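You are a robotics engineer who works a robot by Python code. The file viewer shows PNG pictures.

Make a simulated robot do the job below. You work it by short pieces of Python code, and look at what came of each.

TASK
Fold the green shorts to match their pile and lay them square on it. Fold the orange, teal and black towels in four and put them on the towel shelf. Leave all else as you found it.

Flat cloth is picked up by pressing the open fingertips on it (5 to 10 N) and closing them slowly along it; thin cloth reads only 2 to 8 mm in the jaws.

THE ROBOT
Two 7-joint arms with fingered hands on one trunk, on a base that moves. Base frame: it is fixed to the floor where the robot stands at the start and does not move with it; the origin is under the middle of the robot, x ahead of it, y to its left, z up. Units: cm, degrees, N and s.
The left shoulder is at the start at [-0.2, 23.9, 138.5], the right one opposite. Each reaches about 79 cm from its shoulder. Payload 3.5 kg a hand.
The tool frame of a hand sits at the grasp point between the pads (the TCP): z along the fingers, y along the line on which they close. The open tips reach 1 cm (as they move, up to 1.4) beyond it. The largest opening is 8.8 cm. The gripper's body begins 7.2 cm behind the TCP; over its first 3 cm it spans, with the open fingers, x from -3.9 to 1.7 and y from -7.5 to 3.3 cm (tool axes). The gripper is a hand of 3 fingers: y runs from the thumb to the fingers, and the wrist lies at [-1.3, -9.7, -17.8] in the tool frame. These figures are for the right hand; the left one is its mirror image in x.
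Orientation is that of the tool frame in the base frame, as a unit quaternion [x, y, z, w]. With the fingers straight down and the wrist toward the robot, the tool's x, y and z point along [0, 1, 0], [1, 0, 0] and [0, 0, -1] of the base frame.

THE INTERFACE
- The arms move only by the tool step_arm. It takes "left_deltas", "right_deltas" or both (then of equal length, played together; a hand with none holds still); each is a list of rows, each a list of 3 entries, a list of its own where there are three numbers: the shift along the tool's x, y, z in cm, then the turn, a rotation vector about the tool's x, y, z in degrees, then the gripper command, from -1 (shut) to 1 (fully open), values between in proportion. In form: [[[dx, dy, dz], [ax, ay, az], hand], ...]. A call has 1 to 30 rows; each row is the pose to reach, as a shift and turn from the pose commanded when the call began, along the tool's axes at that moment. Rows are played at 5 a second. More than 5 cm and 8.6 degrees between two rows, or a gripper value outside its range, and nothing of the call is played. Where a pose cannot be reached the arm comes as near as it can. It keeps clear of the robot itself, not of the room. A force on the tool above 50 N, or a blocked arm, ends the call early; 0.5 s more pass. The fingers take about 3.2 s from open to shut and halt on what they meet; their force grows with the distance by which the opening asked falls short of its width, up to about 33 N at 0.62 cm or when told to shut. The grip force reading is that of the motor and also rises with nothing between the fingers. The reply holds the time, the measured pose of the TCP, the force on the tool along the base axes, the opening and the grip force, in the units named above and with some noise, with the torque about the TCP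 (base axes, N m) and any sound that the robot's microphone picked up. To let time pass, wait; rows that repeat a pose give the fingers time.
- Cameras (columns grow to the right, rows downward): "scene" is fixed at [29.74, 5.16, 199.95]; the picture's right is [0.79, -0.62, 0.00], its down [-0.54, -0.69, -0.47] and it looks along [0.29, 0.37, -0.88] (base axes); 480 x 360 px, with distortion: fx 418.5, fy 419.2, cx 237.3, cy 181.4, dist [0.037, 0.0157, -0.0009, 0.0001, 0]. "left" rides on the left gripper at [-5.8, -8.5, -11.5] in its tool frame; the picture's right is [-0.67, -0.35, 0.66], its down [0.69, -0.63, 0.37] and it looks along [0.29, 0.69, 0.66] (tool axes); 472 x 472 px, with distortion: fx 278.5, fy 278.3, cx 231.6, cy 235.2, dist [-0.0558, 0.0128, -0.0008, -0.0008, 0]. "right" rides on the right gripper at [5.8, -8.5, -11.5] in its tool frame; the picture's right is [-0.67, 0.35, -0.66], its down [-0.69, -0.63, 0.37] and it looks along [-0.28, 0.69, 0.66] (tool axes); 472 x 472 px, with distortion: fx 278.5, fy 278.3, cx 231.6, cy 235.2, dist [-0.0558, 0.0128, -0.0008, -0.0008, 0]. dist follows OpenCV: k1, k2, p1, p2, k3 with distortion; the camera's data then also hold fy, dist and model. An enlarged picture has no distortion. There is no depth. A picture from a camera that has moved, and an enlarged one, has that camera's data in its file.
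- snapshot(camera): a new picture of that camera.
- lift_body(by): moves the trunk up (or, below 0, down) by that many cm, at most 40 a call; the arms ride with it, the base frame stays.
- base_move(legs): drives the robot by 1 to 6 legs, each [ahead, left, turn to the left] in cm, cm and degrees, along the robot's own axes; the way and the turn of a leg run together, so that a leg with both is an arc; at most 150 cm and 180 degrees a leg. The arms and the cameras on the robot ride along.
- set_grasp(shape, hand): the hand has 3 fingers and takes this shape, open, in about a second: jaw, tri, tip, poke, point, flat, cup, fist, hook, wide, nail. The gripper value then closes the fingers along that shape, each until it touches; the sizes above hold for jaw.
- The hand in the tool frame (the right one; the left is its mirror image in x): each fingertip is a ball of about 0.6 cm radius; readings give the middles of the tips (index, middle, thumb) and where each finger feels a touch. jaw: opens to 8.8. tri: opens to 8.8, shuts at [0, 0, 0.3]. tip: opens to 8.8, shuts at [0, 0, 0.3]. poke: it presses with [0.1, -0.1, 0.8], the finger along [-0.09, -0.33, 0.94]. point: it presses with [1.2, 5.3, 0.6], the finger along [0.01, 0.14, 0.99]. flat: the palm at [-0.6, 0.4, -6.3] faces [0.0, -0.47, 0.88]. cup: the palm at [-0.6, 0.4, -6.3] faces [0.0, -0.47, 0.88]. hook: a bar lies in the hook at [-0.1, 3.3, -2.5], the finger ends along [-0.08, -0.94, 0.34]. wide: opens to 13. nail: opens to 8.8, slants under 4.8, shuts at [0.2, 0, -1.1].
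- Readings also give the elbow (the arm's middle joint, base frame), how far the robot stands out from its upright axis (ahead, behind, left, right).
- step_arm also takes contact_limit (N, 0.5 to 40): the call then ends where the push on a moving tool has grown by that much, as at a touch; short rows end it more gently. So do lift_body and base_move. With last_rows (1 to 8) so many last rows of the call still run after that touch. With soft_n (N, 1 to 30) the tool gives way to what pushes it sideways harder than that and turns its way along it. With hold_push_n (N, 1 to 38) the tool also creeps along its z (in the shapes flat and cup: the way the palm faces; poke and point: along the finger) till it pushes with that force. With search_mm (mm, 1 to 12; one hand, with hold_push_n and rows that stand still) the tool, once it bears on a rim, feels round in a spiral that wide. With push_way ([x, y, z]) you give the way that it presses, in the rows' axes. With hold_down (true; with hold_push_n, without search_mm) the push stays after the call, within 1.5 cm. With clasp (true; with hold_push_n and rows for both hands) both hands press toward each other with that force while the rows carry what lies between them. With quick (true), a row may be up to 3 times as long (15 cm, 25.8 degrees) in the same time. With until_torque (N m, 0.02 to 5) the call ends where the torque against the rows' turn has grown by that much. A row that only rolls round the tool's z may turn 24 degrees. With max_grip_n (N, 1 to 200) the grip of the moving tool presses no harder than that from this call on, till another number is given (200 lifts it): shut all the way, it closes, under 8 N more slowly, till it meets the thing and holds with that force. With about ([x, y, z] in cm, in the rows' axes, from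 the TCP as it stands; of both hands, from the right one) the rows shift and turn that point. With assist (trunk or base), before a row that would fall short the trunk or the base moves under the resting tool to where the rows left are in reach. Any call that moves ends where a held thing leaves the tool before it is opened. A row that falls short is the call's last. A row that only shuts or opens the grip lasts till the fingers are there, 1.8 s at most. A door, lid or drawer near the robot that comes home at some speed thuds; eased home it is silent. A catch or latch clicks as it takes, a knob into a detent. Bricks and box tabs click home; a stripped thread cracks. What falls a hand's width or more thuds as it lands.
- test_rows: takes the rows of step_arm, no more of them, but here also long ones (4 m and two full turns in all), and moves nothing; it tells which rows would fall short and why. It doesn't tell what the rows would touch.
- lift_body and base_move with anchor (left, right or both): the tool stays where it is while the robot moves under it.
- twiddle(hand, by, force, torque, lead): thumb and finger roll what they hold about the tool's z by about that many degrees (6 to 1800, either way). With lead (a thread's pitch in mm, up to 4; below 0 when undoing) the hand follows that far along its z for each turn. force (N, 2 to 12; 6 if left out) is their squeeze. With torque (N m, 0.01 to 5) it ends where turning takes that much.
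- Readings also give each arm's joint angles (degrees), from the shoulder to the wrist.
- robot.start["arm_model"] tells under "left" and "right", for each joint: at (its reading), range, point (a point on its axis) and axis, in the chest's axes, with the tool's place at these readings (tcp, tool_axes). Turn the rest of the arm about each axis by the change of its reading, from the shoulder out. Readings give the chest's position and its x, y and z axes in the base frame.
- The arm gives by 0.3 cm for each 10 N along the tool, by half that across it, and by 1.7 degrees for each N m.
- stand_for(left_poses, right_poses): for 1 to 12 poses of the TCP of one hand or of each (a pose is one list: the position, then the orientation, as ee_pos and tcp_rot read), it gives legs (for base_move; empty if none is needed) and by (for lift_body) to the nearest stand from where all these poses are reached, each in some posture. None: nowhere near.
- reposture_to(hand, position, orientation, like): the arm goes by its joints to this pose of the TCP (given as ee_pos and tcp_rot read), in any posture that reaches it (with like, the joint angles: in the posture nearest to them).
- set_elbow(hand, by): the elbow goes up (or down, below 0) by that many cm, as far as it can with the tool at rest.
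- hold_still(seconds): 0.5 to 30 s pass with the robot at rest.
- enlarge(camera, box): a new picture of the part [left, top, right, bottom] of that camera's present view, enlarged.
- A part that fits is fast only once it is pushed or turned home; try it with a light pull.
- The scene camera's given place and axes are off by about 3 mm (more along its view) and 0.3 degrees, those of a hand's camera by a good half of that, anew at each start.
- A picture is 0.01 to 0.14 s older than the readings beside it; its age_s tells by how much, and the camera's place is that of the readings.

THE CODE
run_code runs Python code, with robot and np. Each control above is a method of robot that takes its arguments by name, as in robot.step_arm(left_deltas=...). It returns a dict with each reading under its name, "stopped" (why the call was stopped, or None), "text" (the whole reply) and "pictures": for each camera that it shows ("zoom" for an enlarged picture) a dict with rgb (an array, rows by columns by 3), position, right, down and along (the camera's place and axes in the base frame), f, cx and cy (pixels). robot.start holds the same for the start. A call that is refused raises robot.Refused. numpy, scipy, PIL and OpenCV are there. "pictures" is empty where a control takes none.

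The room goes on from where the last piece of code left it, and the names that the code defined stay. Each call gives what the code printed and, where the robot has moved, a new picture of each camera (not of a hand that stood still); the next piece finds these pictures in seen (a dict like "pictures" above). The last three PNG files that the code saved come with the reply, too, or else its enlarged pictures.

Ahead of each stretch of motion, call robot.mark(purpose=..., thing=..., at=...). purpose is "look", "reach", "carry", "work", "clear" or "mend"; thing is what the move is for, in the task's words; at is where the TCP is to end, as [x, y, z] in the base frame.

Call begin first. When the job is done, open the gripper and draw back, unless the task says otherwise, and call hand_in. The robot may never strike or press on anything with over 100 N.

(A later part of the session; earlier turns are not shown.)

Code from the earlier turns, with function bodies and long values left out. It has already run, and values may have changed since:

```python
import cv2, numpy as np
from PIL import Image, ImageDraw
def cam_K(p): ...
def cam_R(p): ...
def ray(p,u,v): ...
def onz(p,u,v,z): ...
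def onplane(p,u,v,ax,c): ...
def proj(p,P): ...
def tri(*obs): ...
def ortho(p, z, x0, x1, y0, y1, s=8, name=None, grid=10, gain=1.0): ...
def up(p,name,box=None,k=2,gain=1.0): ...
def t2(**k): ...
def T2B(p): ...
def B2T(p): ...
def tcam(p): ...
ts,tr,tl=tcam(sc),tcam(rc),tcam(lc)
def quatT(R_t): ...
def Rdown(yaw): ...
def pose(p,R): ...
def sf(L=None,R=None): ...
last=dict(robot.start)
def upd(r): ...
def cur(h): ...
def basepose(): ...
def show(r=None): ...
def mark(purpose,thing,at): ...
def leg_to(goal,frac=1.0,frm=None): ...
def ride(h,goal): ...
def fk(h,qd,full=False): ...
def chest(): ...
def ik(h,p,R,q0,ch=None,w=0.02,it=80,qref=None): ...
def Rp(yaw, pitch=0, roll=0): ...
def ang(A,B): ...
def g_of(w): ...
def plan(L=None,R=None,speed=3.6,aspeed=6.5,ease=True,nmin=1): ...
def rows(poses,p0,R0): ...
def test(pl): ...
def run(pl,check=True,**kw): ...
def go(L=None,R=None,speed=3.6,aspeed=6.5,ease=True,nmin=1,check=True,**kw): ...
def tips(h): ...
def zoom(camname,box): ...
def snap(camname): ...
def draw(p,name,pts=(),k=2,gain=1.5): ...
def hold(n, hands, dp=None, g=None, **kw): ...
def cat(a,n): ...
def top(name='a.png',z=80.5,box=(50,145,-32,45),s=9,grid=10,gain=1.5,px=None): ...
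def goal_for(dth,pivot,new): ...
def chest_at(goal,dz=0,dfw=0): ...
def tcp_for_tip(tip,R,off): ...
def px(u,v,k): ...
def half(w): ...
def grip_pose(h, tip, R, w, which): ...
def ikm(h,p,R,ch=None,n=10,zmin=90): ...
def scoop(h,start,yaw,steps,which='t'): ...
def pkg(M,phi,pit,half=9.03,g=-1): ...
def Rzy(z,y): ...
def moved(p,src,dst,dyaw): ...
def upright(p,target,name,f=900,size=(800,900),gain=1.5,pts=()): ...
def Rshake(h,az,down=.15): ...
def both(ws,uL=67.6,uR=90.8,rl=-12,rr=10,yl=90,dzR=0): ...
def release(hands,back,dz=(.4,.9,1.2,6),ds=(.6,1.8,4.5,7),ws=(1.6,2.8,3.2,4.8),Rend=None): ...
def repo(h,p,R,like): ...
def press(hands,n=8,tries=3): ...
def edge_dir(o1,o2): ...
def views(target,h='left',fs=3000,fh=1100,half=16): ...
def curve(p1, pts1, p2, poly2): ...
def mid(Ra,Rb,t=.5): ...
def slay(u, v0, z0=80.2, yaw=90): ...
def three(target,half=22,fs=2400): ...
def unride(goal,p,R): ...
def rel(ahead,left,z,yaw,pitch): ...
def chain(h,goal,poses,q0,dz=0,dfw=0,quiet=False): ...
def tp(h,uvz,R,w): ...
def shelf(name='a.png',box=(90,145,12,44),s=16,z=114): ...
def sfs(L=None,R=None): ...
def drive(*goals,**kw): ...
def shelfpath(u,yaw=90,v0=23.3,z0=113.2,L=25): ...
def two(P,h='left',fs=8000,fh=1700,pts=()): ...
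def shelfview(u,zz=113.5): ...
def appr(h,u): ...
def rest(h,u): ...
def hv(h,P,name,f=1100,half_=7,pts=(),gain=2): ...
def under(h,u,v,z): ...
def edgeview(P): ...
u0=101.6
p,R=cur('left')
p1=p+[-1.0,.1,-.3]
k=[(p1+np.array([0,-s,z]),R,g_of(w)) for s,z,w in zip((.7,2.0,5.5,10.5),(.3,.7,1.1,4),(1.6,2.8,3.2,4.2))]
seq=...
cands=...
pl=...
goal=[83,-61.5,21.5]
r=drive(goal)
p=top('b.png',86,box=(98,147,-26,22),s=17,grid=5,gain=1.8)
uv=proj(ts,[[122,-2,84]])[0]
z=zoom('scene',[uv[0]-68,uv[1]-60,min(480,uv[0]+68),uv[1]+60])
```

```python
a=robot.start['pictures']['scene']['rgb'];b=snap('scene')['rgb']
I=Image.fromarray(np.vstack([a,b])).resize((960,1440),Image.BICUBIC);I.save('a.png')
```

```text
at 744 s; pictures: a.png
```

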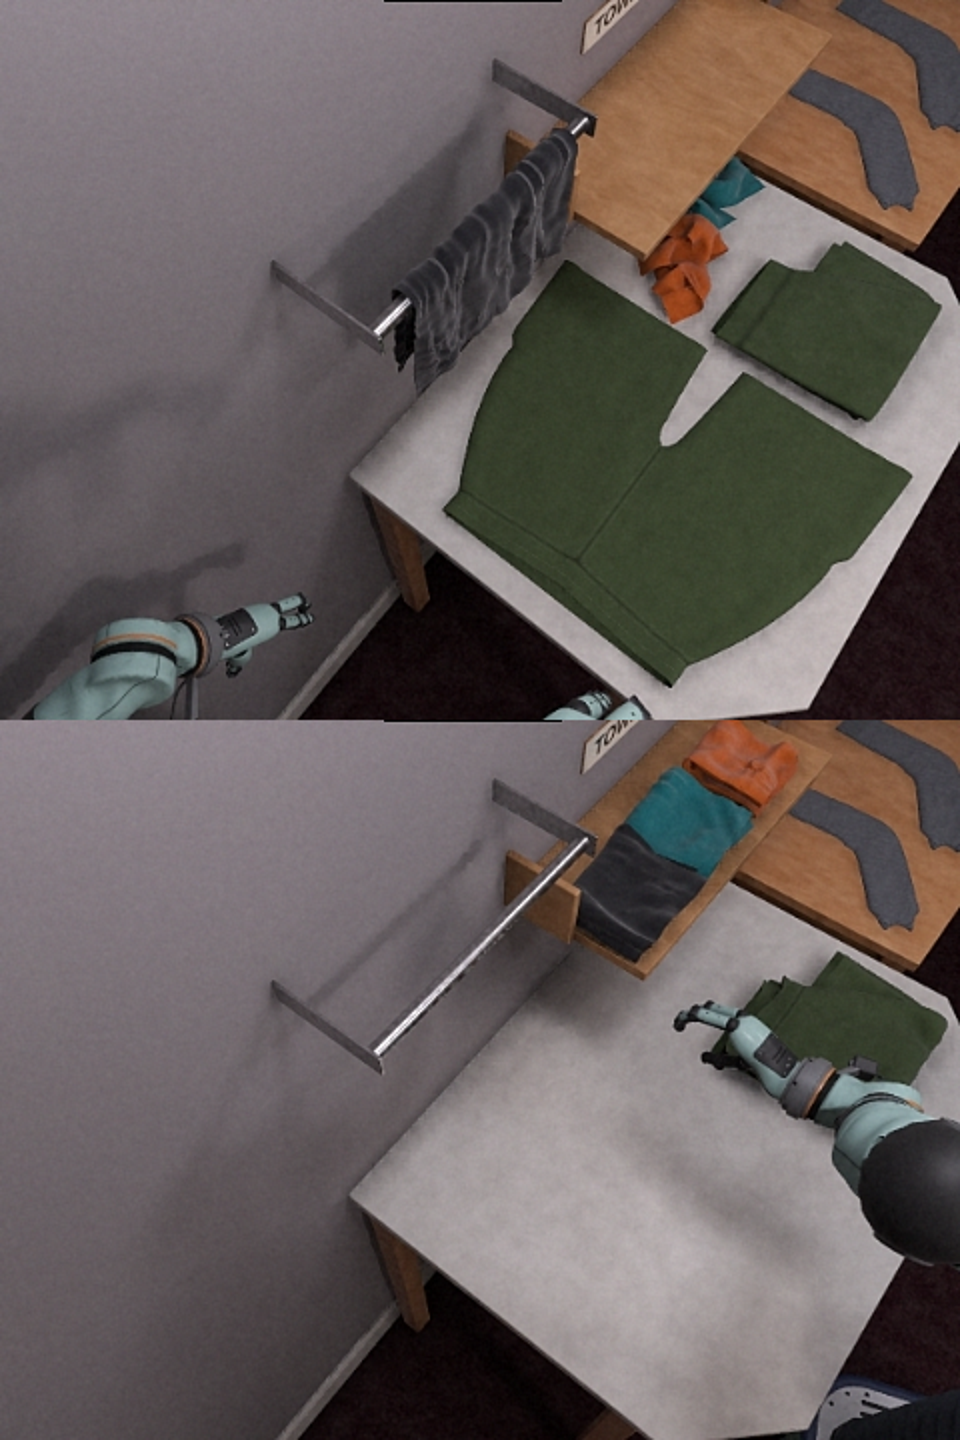

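Request:
hand_in()

```text
Handed in.
```

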